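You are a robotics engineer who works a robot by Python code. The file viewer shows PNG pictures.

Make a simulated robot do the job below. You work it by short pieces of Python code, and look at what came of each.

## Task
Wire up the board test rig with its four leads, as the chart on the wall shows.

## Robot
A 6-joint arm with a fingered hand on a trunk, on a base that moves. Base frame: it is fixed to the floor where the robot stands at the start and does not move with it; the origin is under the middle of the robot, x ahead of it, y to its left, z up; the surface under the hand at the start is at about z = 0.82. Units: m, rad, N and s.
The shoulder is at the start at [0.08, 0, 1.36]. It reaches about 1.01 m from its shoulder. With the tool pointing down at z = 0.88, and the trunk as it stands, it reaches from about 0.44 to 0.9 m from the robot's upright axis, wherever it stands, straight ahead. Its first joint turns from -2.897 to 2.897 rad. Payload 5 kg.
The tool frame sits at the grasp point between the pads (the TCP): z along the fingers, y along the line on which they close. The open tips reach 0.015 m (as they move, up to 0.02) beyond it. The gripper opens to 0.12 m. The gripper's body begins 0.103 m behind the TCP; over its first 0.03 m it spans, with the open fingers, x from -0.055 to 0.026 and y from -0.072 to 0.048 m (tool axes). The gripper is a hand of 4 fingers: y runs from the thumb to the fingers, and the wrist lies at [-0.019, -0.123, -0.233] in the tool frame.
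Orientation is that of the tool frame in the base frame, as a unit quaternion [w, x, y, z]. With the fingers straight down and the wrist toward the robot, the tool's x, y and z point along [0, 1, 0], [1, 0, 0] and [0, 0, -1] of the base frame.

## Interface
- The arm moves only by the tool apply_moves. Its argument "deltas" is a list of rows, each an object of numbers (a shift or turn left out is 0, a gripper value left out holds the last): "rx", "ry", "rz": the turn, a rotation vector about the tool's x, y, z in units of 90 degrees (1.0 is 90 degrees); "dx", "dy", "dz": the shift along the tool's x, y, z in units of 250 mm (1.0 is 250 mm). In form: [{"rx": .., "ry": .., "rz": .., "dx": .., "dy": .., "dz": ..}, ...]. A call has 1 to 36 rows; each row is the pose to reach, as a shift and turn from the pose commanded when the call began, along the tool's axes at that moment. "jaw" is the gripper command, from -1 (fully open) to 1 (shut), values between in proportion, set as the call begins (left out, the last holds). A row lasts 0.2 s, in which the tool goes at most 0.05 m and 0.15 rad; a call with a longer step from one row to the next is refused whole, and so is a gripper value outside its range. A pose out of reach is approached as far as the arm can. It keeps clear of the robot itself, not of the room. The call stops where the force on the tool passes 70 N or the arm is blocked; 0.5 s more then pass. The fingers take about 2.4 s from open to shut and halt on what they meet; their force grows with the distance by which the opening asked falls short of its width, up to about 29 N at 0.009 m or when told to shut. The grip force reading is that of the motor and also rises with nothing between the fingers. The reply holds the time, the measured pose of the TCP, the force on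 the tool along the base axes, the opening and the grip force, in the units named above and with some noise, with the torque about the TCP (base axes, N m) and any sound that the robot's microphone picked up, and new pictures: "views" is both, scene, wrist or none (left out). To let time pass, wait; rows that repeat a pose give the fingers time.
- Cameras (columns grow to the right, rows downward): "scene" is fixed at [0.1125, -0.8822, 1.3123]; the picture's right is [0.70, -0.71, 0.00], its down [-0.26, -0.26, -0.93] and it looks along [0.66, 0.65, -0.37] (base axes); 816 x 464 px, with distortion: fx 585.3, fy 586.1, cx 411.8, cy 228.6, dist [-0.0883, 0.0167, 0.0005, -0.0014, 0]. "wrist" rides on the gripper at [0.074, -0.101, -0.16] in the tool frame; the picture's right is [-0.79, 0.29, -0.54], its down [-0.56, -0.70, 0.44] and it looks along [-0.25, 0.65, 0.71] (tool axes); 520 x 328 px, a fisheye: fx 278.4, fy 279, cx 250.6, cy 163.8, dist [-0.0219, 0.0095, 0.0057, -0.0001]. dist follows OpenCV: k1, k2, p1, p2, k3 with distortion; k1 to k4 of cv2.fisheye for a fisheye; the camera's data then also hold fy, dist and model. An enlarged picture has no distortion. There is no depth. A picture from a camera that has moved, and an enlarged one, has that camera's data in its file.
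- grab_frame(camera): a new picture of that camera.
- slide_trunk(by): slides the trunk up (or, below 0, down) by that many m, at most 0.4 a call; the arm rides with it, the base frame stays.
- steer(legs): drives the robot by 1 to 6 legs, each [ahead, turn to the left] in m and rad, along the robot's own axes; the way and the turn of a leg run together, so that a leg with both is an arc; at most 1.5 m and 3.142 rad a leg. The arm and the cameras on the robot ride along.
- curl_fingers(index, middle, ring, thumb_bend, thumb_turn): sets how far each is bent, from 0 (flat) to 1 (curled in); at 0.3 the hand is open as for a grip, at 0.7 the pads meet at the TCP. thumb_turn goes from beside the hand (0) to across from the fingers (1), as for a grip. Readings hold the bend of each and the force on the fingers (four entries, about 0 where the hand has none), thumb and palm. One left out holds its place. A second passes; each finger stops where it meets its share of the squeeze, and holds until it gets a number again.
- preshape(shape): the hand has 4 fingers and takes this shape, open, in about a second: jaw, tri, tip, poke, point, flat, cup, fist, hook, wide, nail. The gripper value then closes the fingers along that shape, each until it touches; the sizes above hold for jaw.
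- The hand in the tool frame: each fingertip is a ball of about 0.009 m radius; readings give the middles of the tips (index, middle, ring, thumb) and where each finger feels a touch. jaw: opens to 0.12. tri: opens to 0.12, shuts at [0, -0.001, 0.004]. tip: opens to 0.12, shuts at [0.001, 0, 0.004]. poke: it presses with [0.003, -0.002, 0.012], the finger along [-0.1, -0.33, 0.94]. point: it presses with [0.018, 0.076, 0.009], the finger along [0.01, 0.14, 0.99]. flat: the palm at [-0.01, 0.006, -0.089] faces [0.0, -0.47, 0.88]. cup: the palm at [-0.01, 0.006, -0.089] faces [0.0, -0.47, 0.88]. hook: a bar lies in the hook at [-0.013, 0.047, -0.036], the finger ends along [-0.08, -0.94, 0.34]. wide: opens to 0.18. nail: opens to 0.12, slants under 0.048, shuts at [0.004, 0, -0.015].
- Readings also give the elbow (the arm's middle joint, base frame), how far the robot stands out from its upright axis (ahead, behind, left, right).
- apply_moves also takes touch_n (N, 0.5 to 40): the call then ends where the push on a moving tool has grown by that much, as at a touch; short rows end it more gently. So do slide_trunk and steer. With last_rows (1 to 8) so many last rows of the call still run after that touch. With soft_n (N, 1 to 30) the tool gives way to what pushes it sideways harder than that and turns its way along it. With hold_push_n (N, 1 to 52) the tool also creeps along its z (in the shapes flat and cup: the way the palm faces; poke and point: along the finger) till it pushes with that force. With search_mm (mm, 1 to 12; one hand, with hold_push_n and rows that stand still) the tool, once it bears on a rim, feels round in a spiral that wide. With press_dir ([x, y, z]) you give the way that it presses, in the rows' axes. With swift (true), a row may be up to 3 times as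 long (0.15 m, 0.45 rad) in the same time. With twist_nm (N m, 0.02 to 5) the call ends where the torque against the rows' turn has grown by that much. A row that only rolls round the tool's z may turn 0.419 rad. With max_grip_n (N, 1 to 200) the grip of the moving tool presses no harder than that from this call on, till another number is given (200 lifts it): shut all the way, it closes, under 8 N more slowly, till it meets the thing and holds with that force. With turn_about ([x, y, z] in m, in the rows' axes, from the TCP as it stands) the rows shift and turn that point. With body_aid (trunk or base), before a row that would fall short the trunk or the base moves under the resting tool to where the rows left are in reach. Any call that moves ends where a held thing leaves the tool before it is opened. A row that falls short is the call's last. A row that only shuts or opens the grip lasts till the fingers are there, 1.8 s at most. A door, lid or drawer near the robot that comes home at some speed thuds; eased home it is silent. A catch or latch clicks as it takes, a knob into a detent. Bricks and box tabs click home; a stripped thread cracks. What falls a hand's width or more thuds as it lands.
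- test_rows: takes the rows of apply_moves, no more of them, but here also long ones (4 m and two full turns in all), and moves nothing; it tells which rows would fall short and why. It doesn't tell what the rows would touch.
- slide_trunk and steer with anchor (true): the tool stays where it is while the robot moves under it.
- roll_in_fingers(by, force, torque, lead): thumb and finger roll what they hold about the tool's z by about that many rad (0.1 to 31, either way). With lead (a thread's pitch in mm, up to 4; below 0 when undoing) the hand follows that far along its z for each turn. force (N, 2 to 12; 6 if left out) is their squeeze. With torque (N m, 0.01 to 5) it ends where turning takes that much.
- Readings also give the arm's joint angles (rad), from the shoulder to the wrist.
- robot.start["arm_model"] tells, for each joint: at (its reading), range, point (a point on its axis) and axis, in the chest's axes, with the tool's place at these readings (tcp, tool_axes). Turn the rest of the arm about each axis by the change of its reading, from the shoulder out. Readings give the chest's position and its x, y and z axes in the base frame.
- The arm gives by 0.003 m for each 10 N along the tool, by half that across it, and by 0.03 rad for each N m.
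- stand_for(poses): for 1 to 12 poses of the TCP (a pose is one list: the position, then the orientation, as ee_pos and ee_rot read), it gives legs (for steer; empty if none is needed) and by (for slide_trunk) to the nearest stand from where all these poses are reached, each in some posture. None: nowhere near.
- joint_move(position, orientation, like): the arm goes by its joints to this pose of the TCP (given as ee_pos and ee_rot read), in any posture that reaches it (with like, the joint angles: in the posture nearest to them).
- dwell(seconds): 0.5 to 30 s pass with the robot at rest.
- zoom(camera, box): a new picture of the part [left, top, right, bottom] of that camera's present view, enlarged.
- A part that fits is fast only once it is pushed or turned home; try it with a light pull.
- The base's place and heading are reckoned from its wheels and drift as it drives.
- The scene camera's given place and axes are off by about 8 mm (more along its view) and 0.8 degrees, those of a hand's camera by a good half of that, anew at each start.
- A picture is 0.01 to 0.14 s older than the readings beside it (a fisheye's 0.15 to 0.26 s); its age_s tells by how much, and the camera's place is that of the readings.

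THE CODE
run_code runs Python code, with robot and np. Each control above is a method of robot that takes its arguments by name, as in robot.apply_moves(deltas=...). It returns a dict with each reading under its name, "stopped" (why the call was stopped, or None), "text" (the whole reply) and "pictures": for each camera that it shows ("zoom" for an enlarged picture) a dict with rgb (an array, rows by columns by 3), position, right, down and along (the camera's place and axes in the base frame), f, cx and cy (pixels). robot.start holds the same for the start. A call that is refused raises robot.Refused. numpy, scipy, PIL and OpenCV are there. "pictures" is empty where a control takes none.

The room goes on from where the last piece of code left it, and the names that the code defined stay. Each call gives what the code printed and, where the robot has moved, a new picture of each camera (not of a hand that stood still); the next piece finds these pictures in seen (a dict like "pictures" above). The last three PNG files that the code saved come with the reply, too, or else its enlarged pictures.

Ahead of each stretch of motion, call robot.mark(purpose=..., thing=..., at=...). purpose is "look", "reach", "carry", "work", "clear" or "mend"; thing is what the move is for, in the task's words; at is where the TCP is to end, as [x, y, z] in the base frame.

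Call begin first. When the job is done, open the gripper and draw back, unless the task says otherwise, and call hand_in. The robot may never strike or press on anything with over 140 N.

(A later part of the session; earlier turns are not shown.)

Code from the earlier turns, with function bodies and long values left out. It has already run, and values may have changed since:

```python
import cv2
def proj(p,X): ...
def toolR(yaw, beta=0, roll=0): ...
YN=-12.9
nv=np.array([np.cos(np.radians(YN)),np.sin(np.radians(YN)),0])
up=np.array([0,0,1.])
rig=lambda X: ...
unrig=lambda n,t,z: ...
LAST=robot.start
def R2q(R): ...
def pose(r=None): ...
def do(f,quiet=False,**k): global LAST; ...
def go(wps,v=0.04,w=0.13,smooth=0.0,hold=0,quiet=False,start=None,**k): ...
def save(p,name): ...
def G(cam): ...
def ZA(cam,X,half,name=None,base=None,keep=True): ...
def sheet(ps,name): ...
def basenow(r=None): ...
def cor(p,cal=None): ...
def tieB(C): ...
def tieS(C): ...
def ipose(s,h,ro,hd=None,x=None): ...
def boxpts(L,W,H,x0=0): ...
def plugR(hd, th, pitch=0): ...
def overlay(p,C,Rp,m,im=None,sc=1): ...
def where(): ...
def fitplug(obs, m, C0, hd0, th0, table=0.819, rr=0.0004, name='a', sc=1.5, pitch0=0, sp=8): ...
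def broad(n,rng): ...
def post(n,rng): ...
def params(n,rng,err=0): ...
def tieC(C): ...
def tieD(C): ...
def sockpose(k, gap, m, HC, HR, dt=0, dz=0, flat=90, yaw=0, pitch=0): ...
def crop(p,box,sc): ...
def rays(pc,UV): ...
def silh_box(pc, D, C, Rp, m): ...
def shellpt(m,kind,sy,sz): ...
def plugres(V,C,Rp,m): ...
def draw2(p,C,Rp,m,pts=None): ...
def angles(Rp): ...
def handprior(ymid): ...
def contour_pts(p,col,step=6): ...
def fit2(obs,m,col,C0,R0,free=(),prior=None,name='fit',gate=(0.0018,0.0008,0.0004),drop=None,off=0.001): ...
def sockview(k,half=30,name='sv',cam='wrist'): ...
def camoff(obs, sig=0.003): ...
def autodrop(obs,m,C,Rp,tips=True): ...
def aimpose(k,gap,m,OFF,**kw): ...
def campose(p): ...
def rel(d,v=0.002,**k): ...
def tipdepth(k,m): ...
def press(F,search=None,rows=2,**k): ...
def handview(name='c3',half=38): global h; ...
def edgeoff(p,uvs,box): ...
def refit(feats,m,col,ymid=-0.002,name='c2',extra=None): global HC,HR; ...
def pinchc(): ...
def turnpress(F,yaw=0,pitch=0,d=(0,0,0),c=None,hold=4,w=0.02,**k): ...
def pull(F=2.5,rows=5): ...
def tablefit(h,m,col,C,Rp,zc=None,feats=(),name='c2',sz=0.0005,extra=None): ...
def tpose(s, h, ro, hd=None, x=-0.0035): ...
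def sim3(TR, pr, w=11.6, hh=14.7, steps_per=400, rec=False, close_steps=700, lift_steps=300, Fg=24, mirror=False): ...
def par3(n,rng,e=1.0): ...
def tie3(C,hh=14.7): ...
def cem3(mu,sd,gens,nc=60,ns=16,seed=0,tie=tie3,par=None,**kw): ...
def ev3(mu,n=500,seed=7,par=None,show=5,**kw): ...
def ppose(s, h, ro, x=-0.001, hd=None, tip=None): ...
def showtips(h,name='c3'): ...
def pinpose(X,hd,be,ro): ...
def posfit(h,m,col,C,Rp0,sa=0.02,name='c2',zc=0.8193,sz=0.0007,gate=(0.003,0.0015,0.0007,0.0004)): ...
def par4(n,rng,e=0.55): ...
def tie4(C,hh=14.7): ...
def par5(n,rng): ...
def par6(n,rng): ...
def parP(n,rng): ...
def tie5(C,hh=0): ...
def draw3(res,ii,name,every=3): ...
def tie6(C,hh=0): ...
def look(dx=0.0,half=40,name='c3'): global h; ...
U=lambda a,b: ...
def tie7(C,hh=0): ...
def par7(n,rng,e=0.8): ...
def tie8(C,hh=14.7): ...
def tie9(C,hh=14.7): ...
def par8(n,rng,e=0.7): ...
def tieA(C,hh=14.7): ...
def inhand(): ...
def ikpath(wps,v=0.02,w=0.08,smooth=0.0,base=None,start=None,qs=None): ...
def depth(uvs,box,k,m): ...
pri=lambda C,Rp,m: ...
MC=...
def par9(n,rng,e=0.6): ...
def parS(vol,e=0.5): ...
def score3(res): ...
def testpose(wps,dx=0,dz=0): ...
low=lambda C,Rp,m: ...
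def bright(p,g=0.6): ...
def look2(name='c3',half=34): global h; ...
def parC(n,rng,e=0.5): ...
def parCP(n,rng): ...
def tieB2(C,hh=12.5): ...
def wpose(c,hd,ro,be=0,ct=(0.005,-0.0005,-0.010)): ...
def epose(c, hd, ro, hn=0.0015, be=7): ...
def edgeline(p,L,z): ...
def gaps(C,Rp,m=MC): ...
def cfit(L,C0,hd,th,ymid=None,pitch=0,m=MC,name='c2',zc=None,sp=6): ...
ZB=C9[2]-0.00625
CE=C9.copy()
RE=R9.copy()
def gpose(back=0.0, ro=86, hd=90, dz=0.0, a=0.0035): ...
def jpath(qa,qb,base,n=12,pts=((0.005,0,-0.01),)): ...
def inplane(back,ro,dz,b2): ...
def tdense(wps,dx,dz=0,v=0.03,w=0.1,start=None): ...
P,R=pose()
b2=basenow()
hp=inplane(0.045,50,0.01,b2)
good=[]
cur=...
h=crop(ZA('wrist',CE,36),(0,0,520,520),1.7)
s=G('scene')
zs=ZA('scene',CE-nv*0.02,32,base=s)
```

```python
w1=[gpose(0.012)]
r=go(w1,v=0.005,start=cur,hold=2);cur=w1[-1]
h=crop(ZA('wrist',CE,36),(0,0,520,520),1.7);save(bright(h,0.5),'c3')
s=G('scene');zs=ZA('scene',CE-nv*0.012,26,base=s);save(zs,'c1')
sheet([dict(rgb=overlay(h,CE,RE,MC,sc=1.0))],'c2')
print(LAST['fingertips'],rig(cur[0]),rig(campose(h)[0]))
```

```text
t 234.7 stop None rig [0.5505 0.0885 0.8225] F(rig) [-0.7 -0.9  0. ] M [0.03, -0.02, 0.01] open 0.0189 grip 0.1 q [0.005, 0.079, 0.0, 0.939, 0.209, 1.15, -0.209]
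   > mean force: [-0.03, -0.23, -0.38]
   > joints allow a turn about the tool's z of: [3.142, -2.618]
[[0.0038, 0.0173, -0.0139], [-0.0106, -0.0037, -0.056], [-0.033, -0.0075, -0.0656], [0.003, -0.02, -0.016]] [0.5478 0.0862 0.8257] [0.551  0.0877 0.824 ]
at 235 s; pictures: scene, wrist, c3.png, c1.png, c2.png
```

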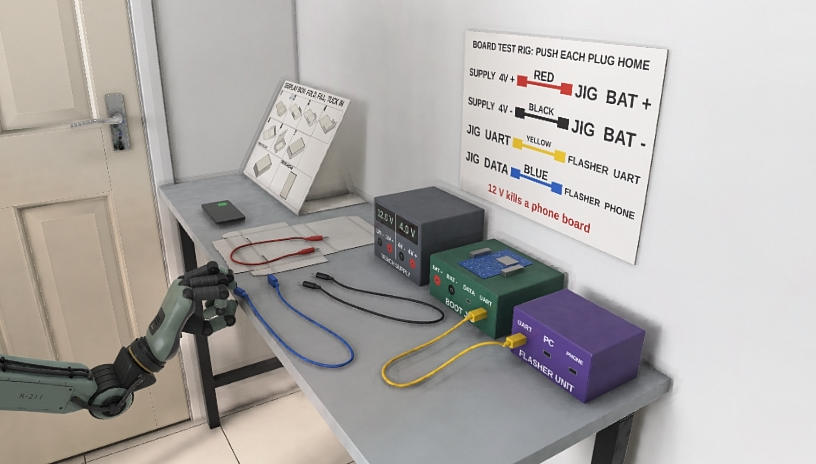

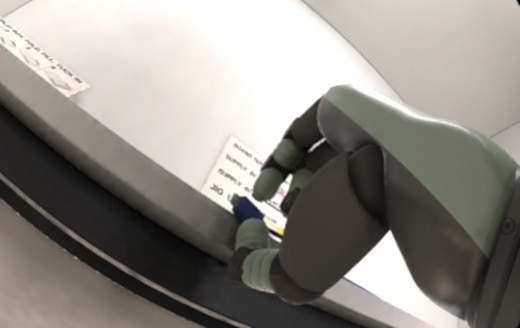

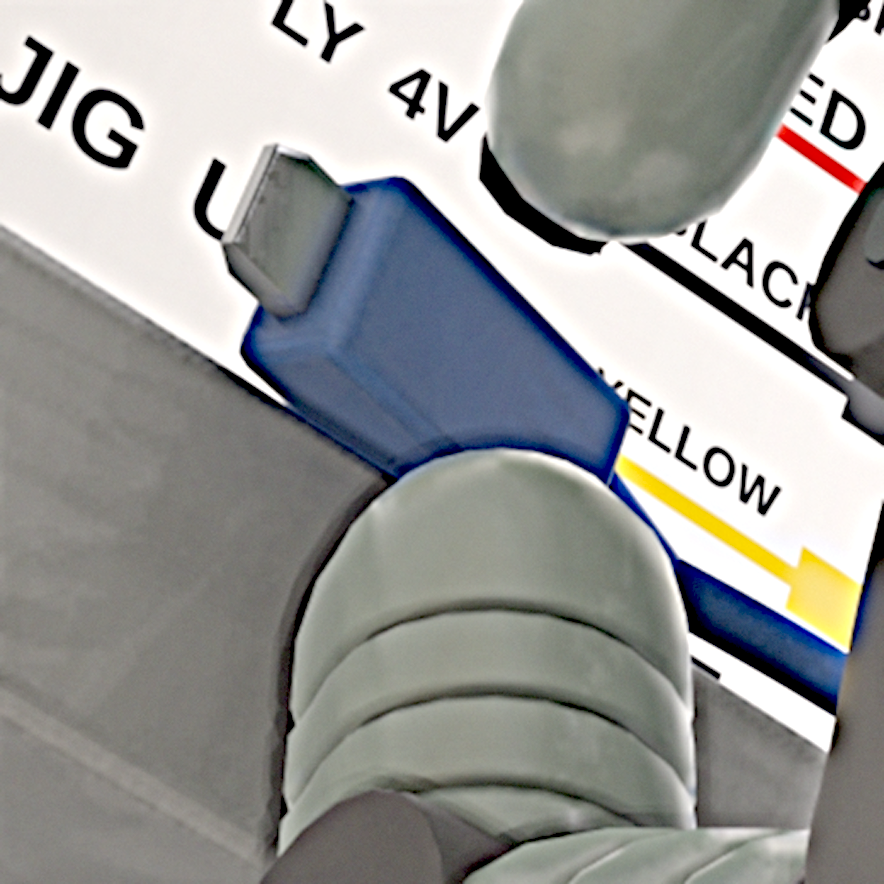

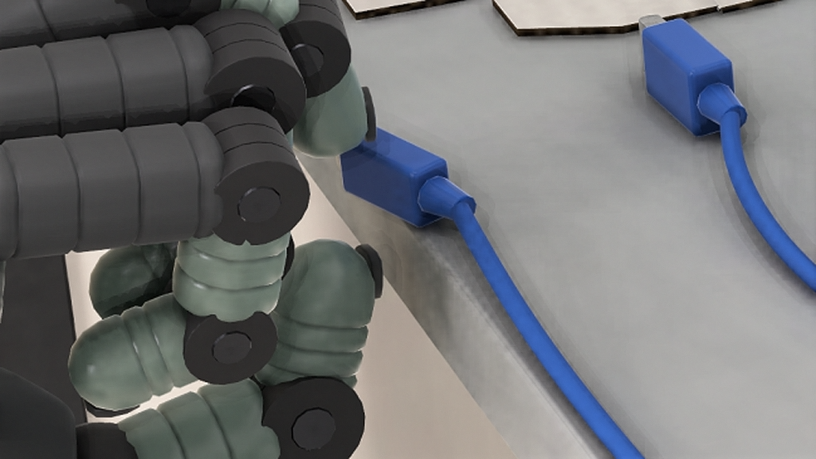

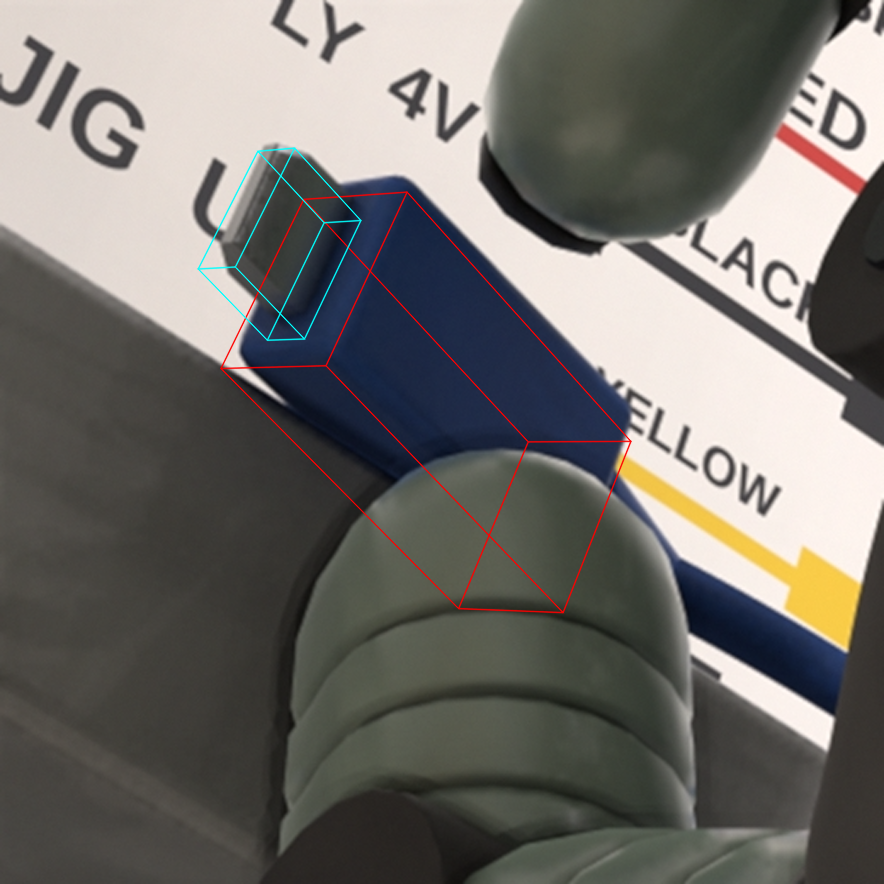

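```python
Cw,Rw=cfit([((1,1,-1),(405,176)),((1,-1,-1),(327,353)),((1,-1,1),(239,353)),((-1,1,-1),(632,406))],CE,YN+110,0,sp=2)
P,R=campose(h);print('rel CE',(rig(Cw)-rig(CE))*1000,'ray',rig(CE-cor(h)['position'])/np.linalg.norm(CE-cor(h)['position']))
z2=crop(zs,(180,40,620,420),2.2);pc=cor(z2);im=overlay(z2,CE,RE,MC,sc=1.0).copy()
for f_,r_ in zip(np.array(LAST['fingertips'])[[0,3]],(0.0082,0.0095)):
    X=P+R@f_;u,v=proj(pc,X);cv2.circle(im,(int(u),int(v)),int(r_*pc['f']/np.linalg.norm(X-pc['position'])),(255,255,0),1)
save(dict(rgb=im),'c1');print('px/mm',pc['f']/np.linalg.norm(CE-pc['position'])/1000,'scene ray',rig(CE-pc['position'])/np.linalg.norm(CE-pc['position']),rig(pc['right']),rig(pc['down']))
```

```text
rig [0.5492 0.0913 0.8265] yaw(rig) 110.4 th 3.7 pitch -2.1 rms 0.76 in tool [ 3.6  2.3 -2. ]
rel CE [-2.9725  1.3773  0.1699] ray [ 0.8182 -0.3576  0.4502]
px/mm 10.337544948454147 scene ray [ 0.224   0.8644 -0.4502] [ 0.8423 -0.5389  0.0099] [-0.1907 -0.3152 -0.9297]
at 235 s; pictures: c2.png, c1.png
```

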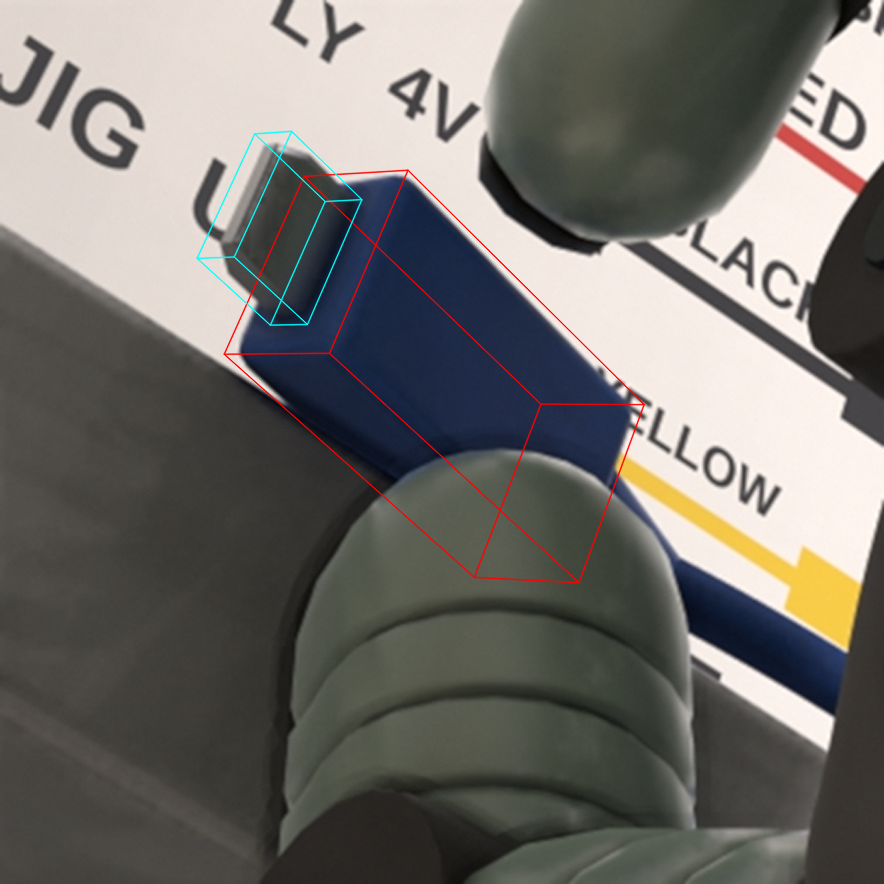

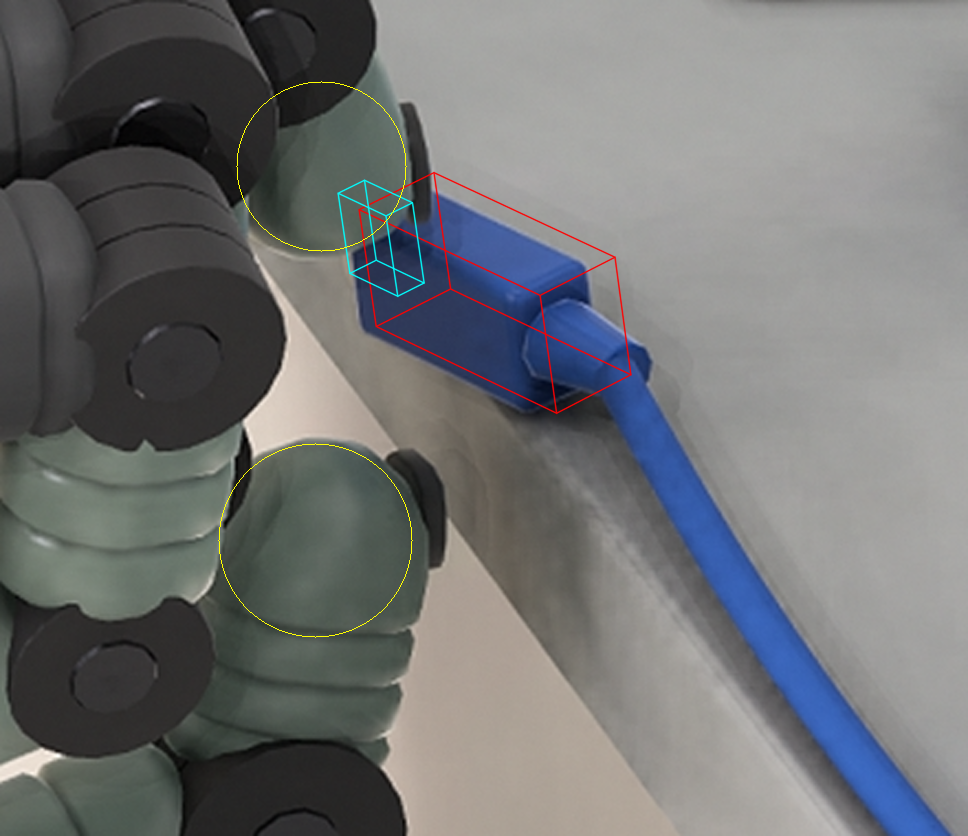

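```python
robot.mark(purpose='reach',thing='small blue plug, flat grip at the bench edge',at=[float(x) for x in pose()[0]+up*0.0028+nv*0.005])
t1=(cur[0]+up*0.0028+nv*0.002,cur[1])
r=go([t1],v=0.0015,start=cur);cur=t1
t1=(cur[0]+nv*0.005,cur[1])
r=go([t1],v=0.001,start=cur,touch_n=1.0,hold=1)
h=crop(ZA('wrist',CE,36),(0,0,520,520),1.7);save(bright(h,0.5),'c3')
s=G('scene');zs=ZA('scene',CE-nv*0.008,22,base=s);save(zs,'c1')
print(LAST['fingertips'],LAST['finger forces'],rig(campose(h)[0]))
```

```text
t 235.6 stop None rig [0.5532 0.0884 0.8273] F(rig) [-0.1 -0.8  0.6] M [-0.02, 0.02, -0.02] open 0.0189 grip 0.0 q [0.007, 0.077, 0.0, 0.953, 0.209, 1.138, -0.211]
   > joints allow a turn about the tool's z of: [3.142, -2.618]
t 237.5 stop stopped in row 7: the force on the tool changed by as much as was asked; the commanded pose now lies on the row's line, as far along as the tool got rig [0.5567 0.088  0.8279] F(rig) [-0.3 -0.1  0.1] M [0.0, 0.0, -0.02] open 0.0189 grip 0.1 q [0.007, 0.087, 0.0, 0.939, 0.208, 1.14, -0.209]
   > joints allow a turn about the tool's z of: [3.142, -2.618]
   > stopped in row 7: the force on the tool changed by as much as was asked; the commanded pose now lies on the row's line, as far along as the tool got
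[[0.0038, 0.0173, -0.0139], [-0.0106, -0.0037, -0.056], [-0.033, -0.0075, -0.0656], [0.0029, -0.0183, -0.0154]] [0.0, 0.0, 0.1, 0.0, 0.1, 0.1] [0.5566 0.0887 0.8271]
at 238 s; pictures: scene, wrist, c3.png, c1.png
```

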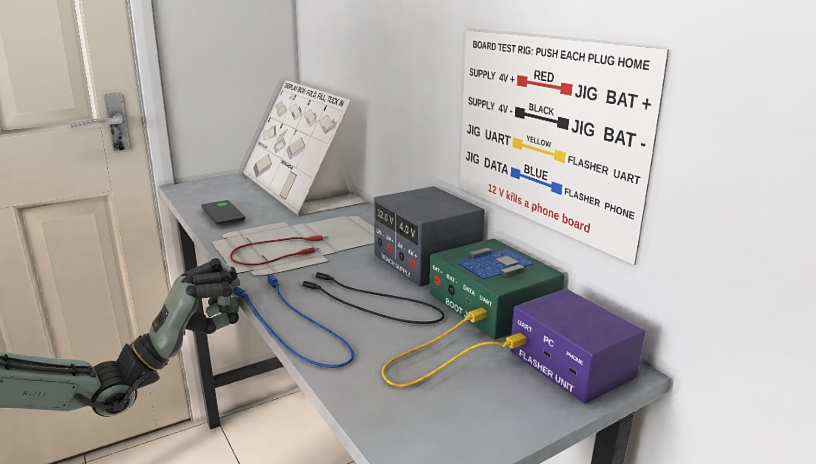

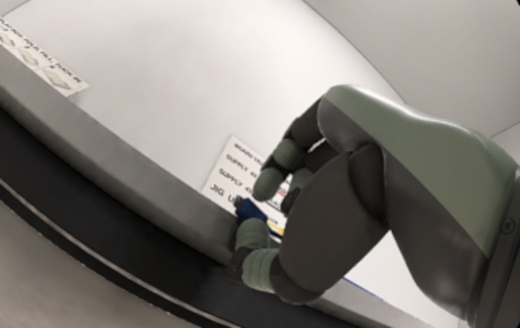

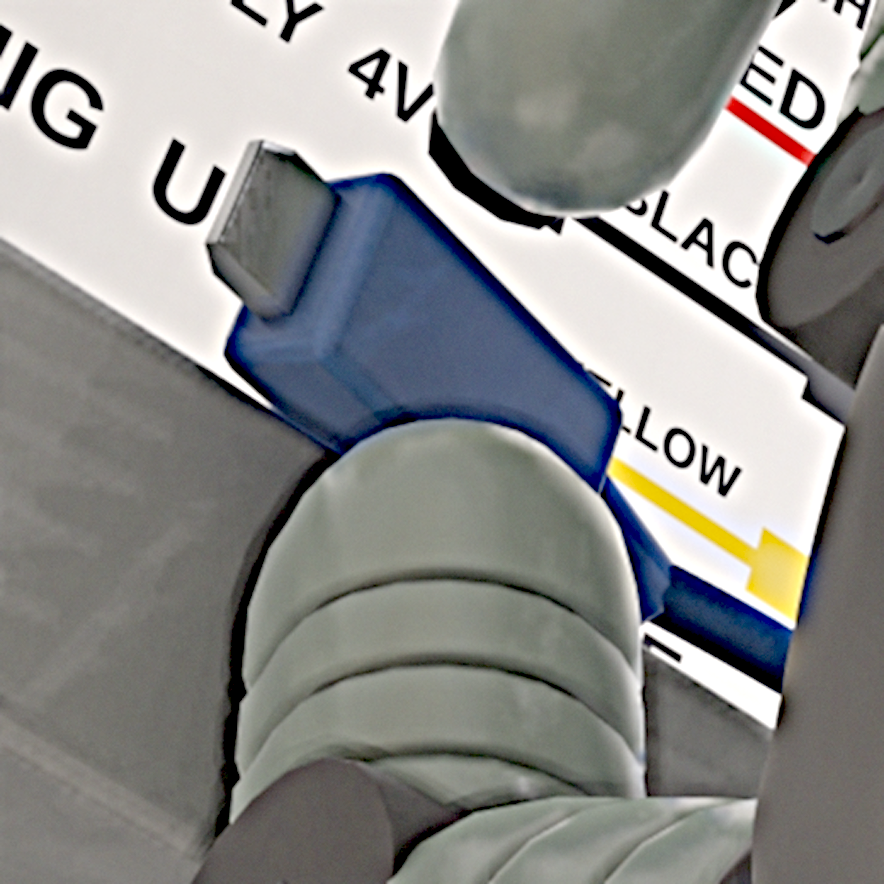

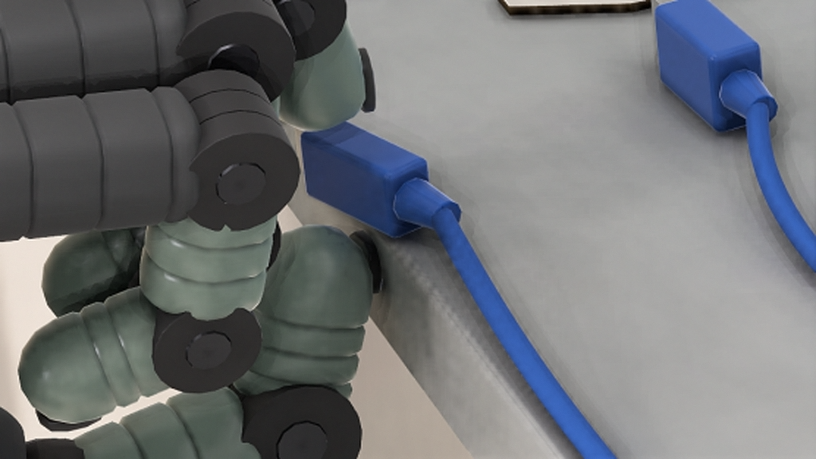

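```python
Cw,Rw=cfit([((1,1,-1),(389,171)),((1,-1,-1),(316,355)),((1,-1,1),(223,355)),((-1,1,-1),(622,409))],Cw,YN+110,0,sp=2,ymid=-0.0008)
gaps(Cw,Rw)
P,R=campose(h)
z2=crop(zs,(160,20,600,400),2.2);pc=cor(z2);im=overlay(z2,Cw,Rw,MC,sc=1.0).copy()
for f_,r_ in zip(np.array(LAST['fingertips'])[[0,3]],(0.0082,0.0095)):
    X=P+R@f_;u,v=proj(pc,X);cv2.circle(im,(int(u),int(v)),int(r_*pc['f']/np.linalg.norm(X-pc['position'])),(255,255,0),1)
save(dict(rgb=im),'c1');print('px/mm',pc['f']/np.linalg.norm(CE-pc['position'])/1000)
```

```text
rig [0.5502 0.0914 0.8267] yaw(rig) 110.0 th 2.2 pitch -1.7 rms 0.75 in tool [ 2.7 -0.8 -6.4]
[ 2.6 18.9 -4.7] gap 4.5
[  4.2 -16.3 -10.1] gap 2.2
px/mm 12.053662358117718
at 238 s; pictures: c2.png, c1.png
```

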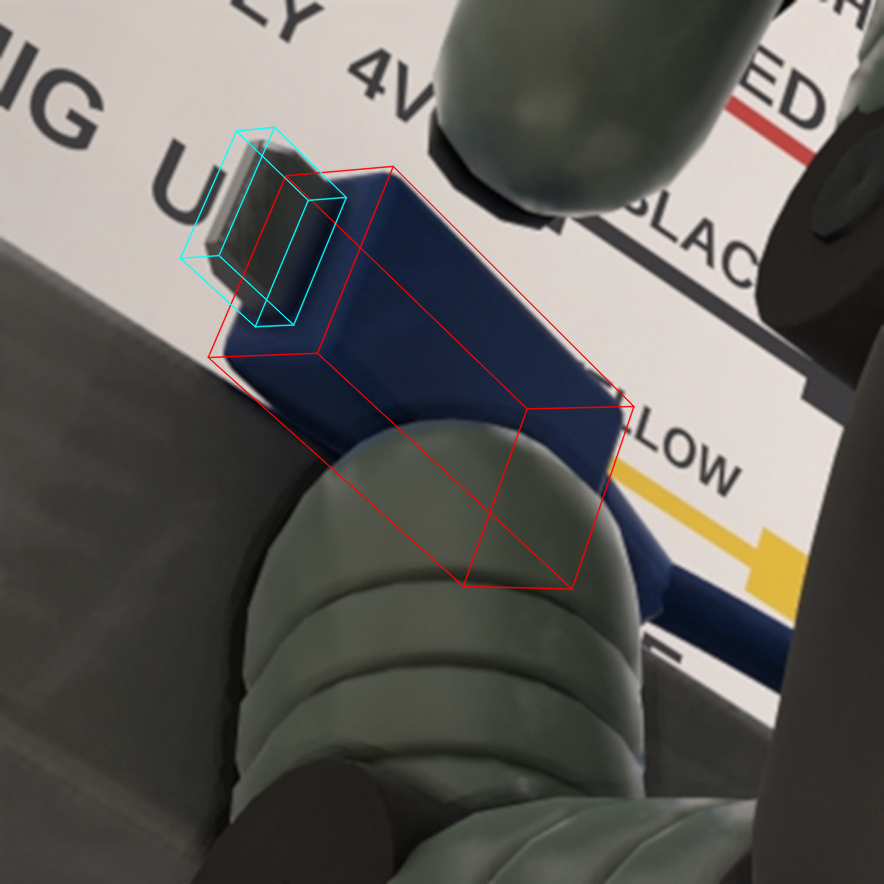

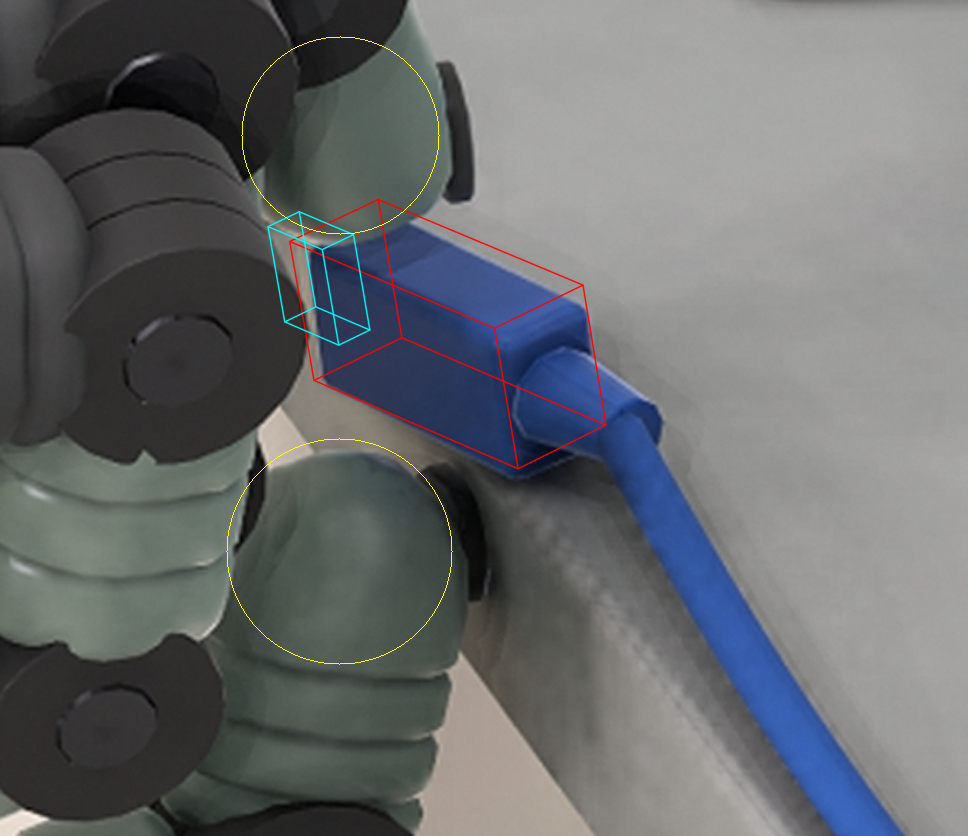

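```python
r=rel(-up*0.0007,v=0.001)
r=do(robot.apply_moves,deltas=[{}]*3,jaw=1,max_grip_n=3.5)
h=crop(ZA('wrist',CE,36),(0,0,520,520),1.7);save(bright(h,0.5),'c3')
s=G('scene');zs=ZA('scene',CE-nv*0.008,22,base=s);save(zs,'c1')
print(LAST['fingertips'],LAST['finger forces'],LAST.get('touch'))
```

```text
t 237.9 stop None rig [0.5578 0.0891 0.8267] F(rig) [-0.6 -0.4  0.1] M [-0.03, 0.02, -0.01] open 0.0189 grip 0.0 q [0.007, 0.091, 0.0, 0.932, 0.206, 1.145, -0.208]
   > touch: [-, -, -, [-0.002, -0.0124, -0.0056]]
   > joints allow a turn about the tool's z of: [3.142, -2.618]
t 239.4 stop None rig [0.5557 0.088  0.8269] F(rig) [-0.4 -0.4  3. ] M [0.04, 0.04, -0.02] open 0.0064 grip 3.1 q [0.009, 0.089, 0.0, 0.937, 0.206, 1.141, -0.208]
   > mean force: [-0.4, -0.13, 1.29]
   > touch: [[0.0026, 0.0053, -0.0077], -, -, [0.0004, -0.008, -0.0072]]
   > joints allow a turn about the tool's z of: [3.142, -2.618]
[[0.0065, 0.0121, -0.0136], [-0.011, -0.0036, -0.0629], [-0.0328, -0.0069, -0.0716], [0.0029, -0.0148, -0.0168]] [4.0, 0.1, 0.1, 0.0, 1.7, 0.0] [[0.0026, 0.0053, -0.0077], None, None, [0.0004, -0.008, -0.0072]]
at 239 s; pictures: scene, wrist, c3.png, c1.png
```

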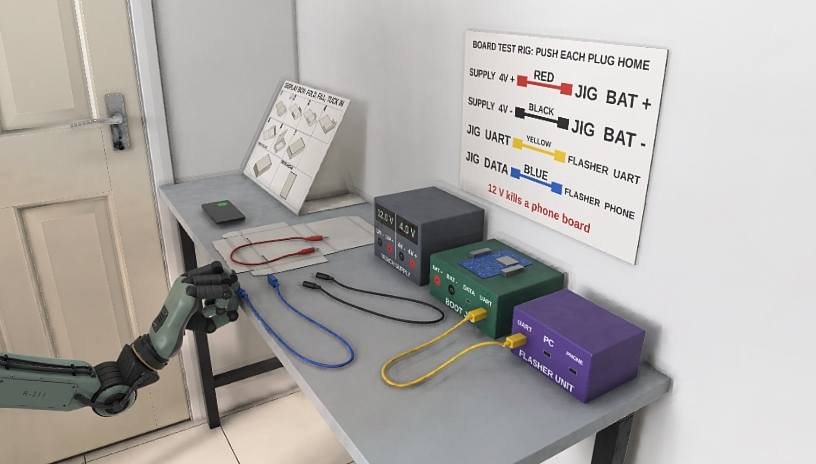

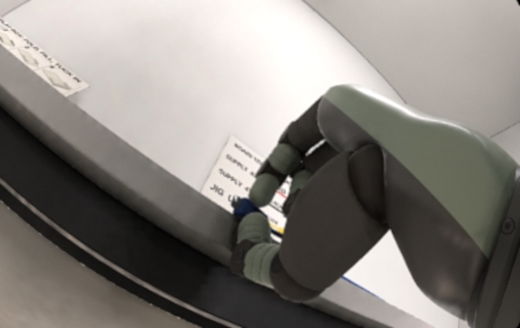

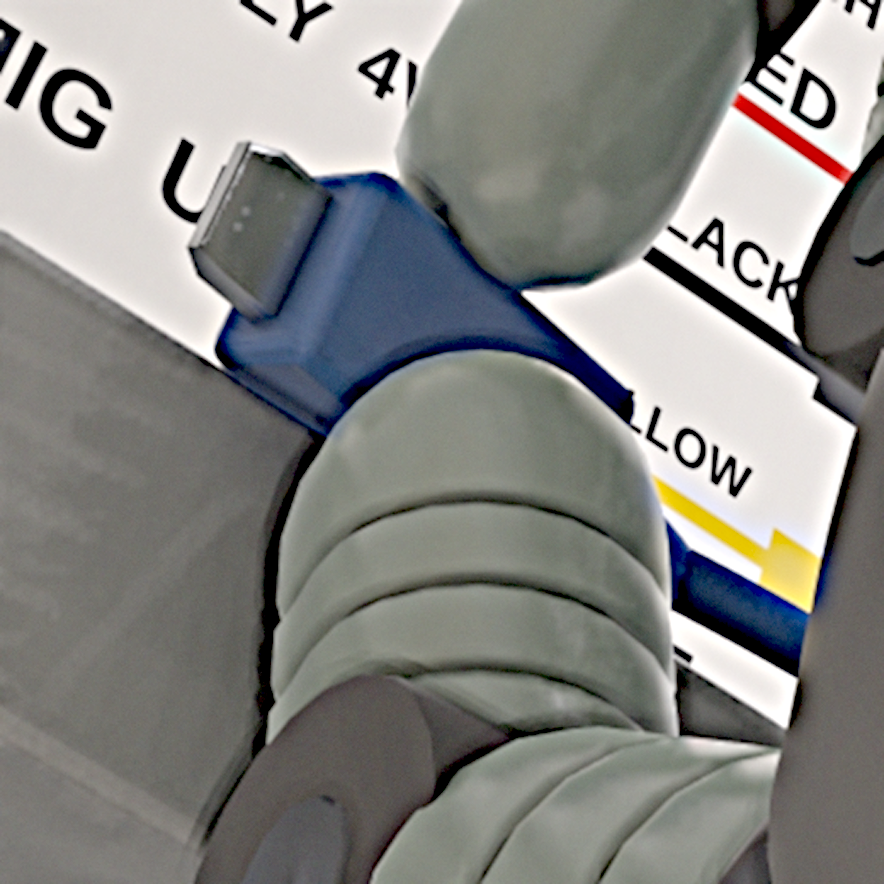

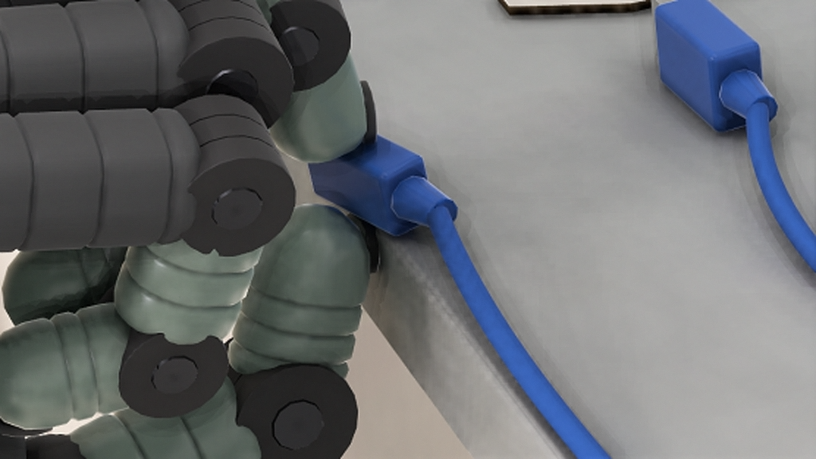

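```python
robot.mark(purpose='carry',thing='small blue plug',at=[float(x) for x in pose()[0]+up*0.004])
r=rel(up*0.004,v=0.001,hold=2,max_grip_n=5)
h=crop(ZA('wrist',CE+up*0.004,36),(0,0,520,520),1.7);save(bright(h,0.5),'c3')
s=G('scene');zs=ZA('scene',CE-nv*0.008,22,base=s);save(zs,'c1')
print(LAST['fingertips'],LAST['finger forces'],LAST.get('touch'))
```

```text
t 241.2 stop None rig [0.5567 0.0878 0.8299] F(rig) [ 0.1  0.2 -0.6] M [0.04, 0.0, -0.02] open 0.0052 grip 5.1 q [0.009, 0.08, 0.0, 0.96, 0.208, 1.127, -0.211]
   > mean force: [0.17, -0.28, 0.16]
   > touch: [[-0.0003, 0.0044, -0.0068], -, -, [-0.0013, -0.009, -0.0073]]
   > joints allow a turn about the tool's z of: [3.142, -2.618]
[[0.0053, 0.0111, -0.0137], [-0.0112, -0.0035, -0.0667], [-0.0322, -0.0058, -0.0754], [0.0038, -0.0161, -0.0169]] [4.3, 0.0, 0.0, 0.0, 4.8, 0.0] [[-0.0003, 0.0044, -0.0068], None, None, [-0.0013, -0.009, -0.0073]]
at 241 s; pictures: scene, wrist, c3.png, c1.png
```

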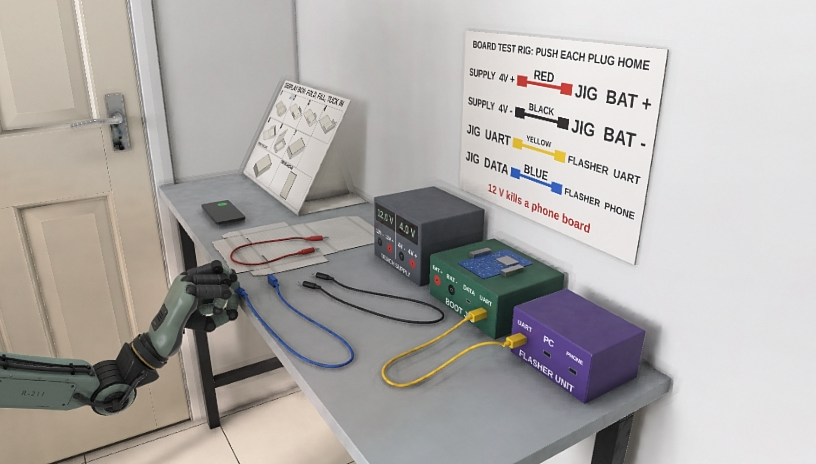

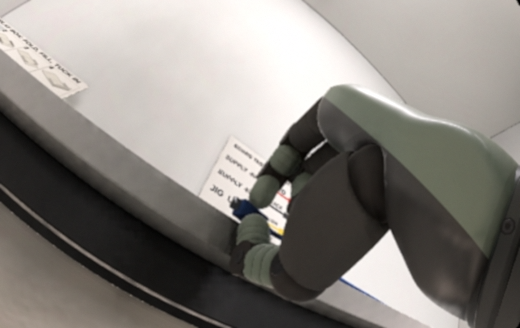

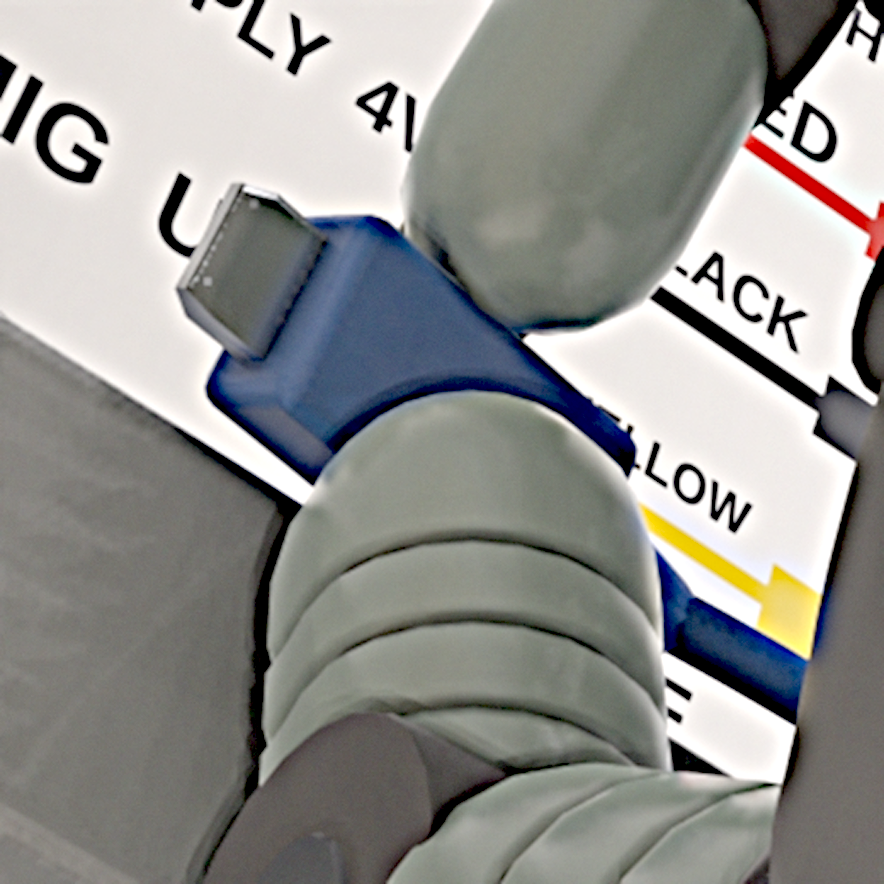

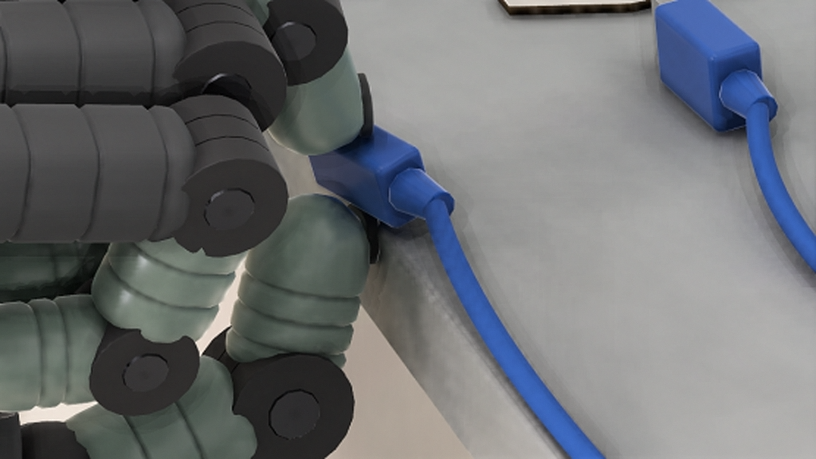

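```python
TP0=np.array([0.004,-0.002,-0.007])
def kpose(n,t,z,hd,ro,be=0,tp=None):
    R=toolR(YN+hd,be,-ro);return unrig(n,t,z)-R@(TP0 if tp is None else tp),R
P,R=pose();k0=rig(P+R@TP0);print(k0)
b2=basenow()
def mk(hd): return [kpose(k0[0]-0.004,k0[1],k0[2]+0.015,92,85),kpose(k0[0]-0.004,k0[1],0.864,hd,70),kpose(k0[0]+0.004,k0[1],0.866,hd,35),kpose(0.565,k0[1],0.845,99,3,7)]
good=[]
for hd in np.arange(96.4,99.5,0.3):
    n_,t_=tdense(mk(hd),0,v=0.012,w=0.11)
    if 'every' in t_: good.append(hd)
print(n_,good)
if len(good)>=2:
    w1=mk(float(np.median(good)));robot.mark(purpose='carry',thing='small blue plug',at=[float(x) for x in w1[-1][0]])
    r=go(w1,v=0.012,w=0.11,hold=2);cur=w1[-1]
    look2()
    s=G('scene');zs=ZA('scene',pinchc(),26,base=s);save(zs,'c1')
```

```text
[0.5495 0.0918 0.8284]
17 [np.float64(97.0), np.float64(97.3), np.float64(97.6)]
t 245.1 stop None rig [0.5671 0.0892 0.8374] F(rig) [-0.8  0.5 -0.2] M [0.0, -0.02, -0.01] open 0.0064 grip 4.9 q [0.171, 0.258, 0.0, 1.761, 0.168, -1.332, -0.049]
   > mean force: [-0.15, -0.23, -0.49]
   > touch: [[0.0018, 0.0044, -0.0067], -, -, [-0.002, -0.0098, -0.0087]]
   > joints allow a turn about the tool's z of: [1.745, -2.443]
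[4.0, 0.0, 0.1, 0.1, 4.2, 0.0] [[0.0053, 0.0111, -0.0137], [0.0034, -0.0162, -0.0169]] [[0.0018, 0.0044, -0.0067], None, None, [-0.002, -0.0098, -0.0087]]
at 245 s; pictures: scene, wrist, c3.png, c1.png
```

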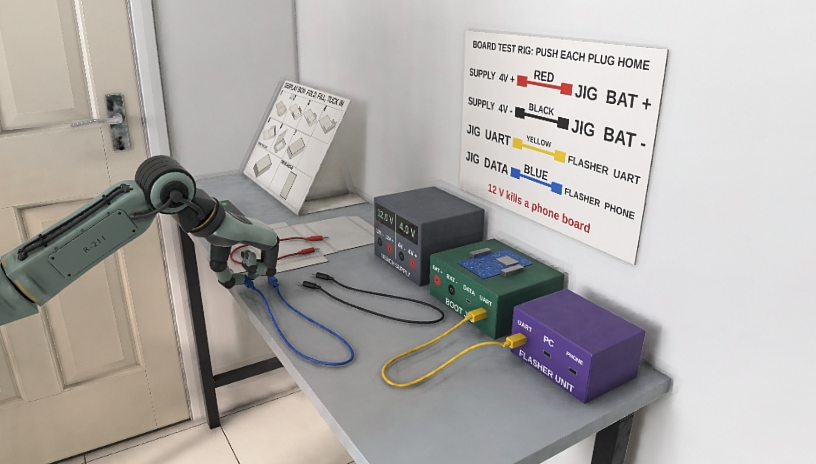

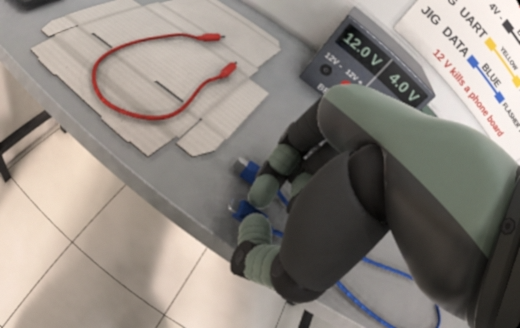

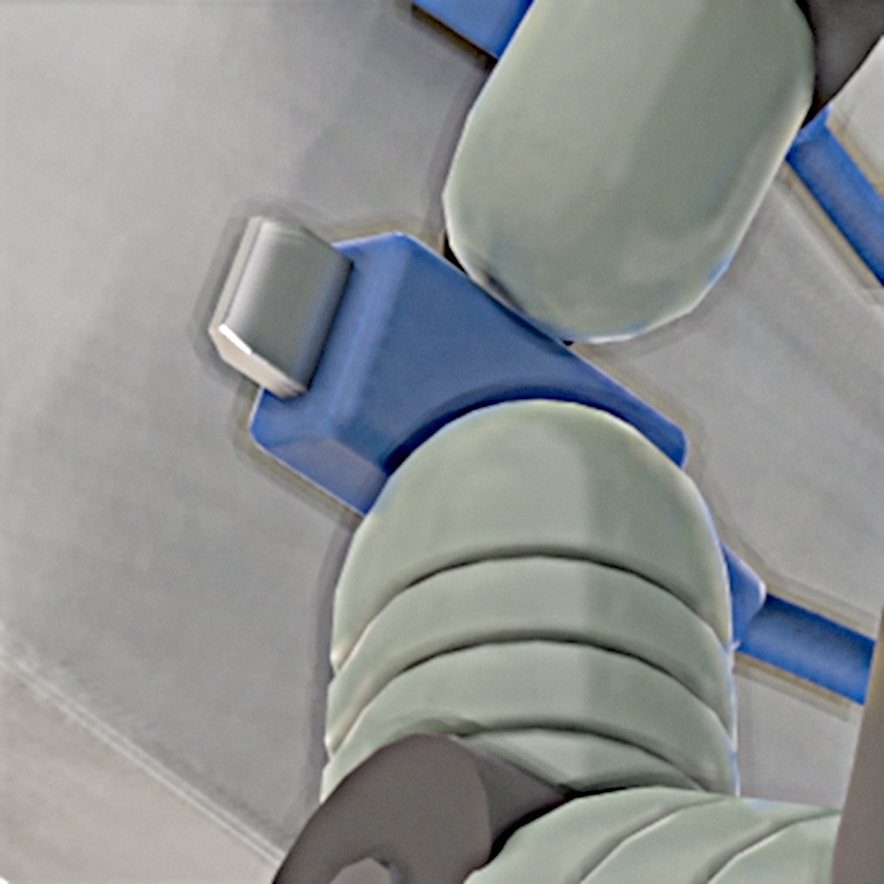

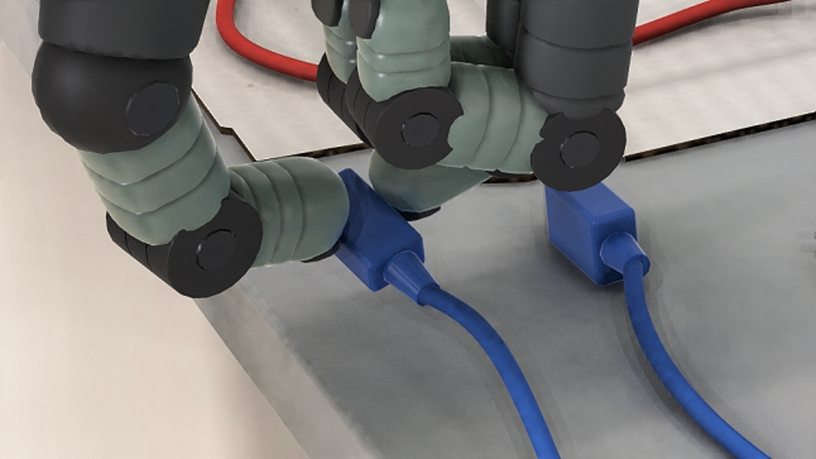

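```python
P,R=campose(h)
Cw,Rw=cfit([((1,1,-1),(402,231)),((1,-1,-1),(330,438)),((1,-1,1),(247,433)),((-1,1,-1),(690,441))],P+R@[0.003,-0.002,-0.006],YN+100,-85,pitch=28,sp=20,ymid=-0.0022)
HC,HR=R.T@(Cw-P),R.T@Rw;inhand();gaps(Cw,Rw)
for i in (0,3): print('touch in plug',(Rw.T@(P+R@np.array(LAST['touch'][i])-Cw)*1000).round(1))
print('lowest',((Cw+boxpts(MC['L'],MC['W'],MC['H'])@Rw.T)[:,2].min()-ZB)*1000)
z2=crop(zs,(200,80,620,420),2.2);save(dict(rgb=overlay(z2,Cw,Rw,MC,sc=1.0)),'c1')
```

```text
rig [0.5646 0.0913 0.8442] yaw(rig) 108.6 th -73.7 pitch 19.7 rms 1.00 in tool [ 3.5 -2.4 -6.5]
HC [ 3.5 -2.4 -6.5] in-hand yaw(left) 8.1 lean -13.3 alpha 78.0
[ 1.5 14.8 -4. ] gap 0.3
[  4.2 -11.4 -12.4] gap 0.1
touch in plug [-2.5  6.5  0.6]
touch in plug [-3.8 -7.3 -4.8]
lowest 14.327657434785479
at 245 s; pictures: c2.png, c1.png
```

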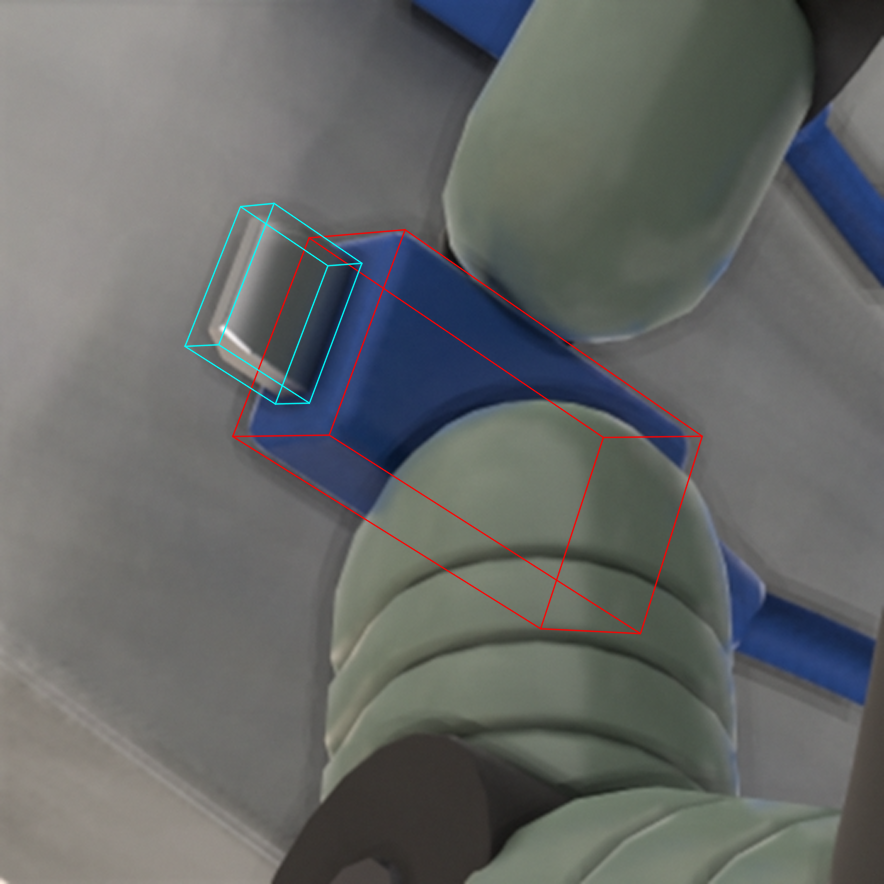

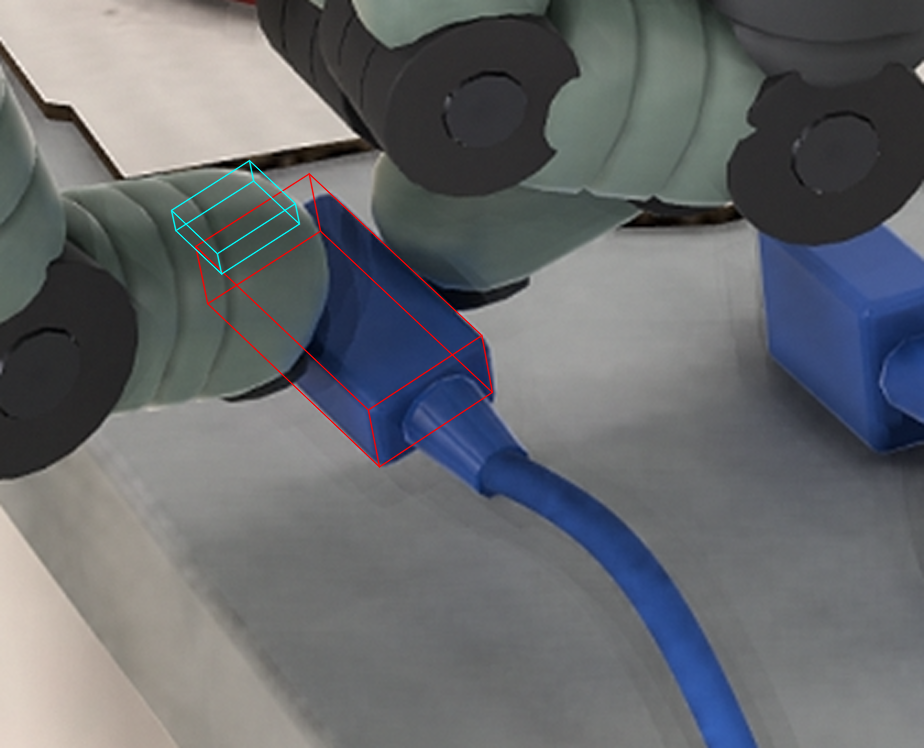

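```python
P,R=pose();k0=rig(P+R@TP0);print(k0)
t1=kpose(k0[0]-0.002,k0[1],0.8315,97,1,7)
robot.mark(purpose='work',thing='small blue plug, levelled in the pinch on the bench',at=[float(x) for x in kpose(k0[0]-0.002,k0[1],0.821,97,1,7)[0]])
r=go([t1],v=0.004,w=0.03);cur=t1
t1=kpose(k0[0]-0.002,k0[1],0.8225,97,1,7)
r=go([t1],v=0.0012,start=cur,touch_n=2.0,max_grip_n=3.5,hold=1)
look2()
s=G('scene');zs=ZA('scene',pinchc(),22,base=s);save(zs,'c1')
```

```text
[0.5643 0.0919 0.8447]
t 246.5 stop None rig [0.5651 0.0898 0.8235] F(rig) [-0.6 -0.4  0.2] M [0.0, -0.04, -0.01] open 0.0064 grip 4.6 q [0.161, 0.255, 0.0, 1.735, 0.133, -1.325, 0.003]
   > touch: [[0.0008, 0.0035, -0.0069], -, -, [-0.0017, -0.0091, -0.0075]]
   > joints allow a turn about the tool's z of: [1.745, -2.269]
t 248.8 stop stopped in row 9: the force on the tool changed by as much as was asked; the commanded pose now lies on the row's line, as far along as the tool got rig [0.5653 0.0901 0.8201] F(rig) [0.3 0.7 0.7] M [-0.01, 0.04, -0.02] open 0.0064 grip 3.1 q [0.159, 0.253, 0.0, 1.723, 0.133, -1.311, 0.003]
   > touch: [[0.0014, 0.0051, -0.0075], -, -, [-0.0016, -0.0075, -0.0086]]
   > joints allow a turn about the tool's z of: [1.745, -2.269]
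   > stopped in row 9: the force on the tool changed by as much as was asked; the commanded pose now lies on the row's line, as far along as the tool got
[2.8, 0.1, 0.1, 0.1, 2.7, 0.0] [[0.0053, 0.0111, -0.0137], [0.0029, -0.0145, -0.017]] [[0.0014, 0.0051, -0.0075], None, None, [-0.0016, -0.0075, -0.0086]]
at 249 s; pictures: scene, wrist, c3.png, c1.png
```

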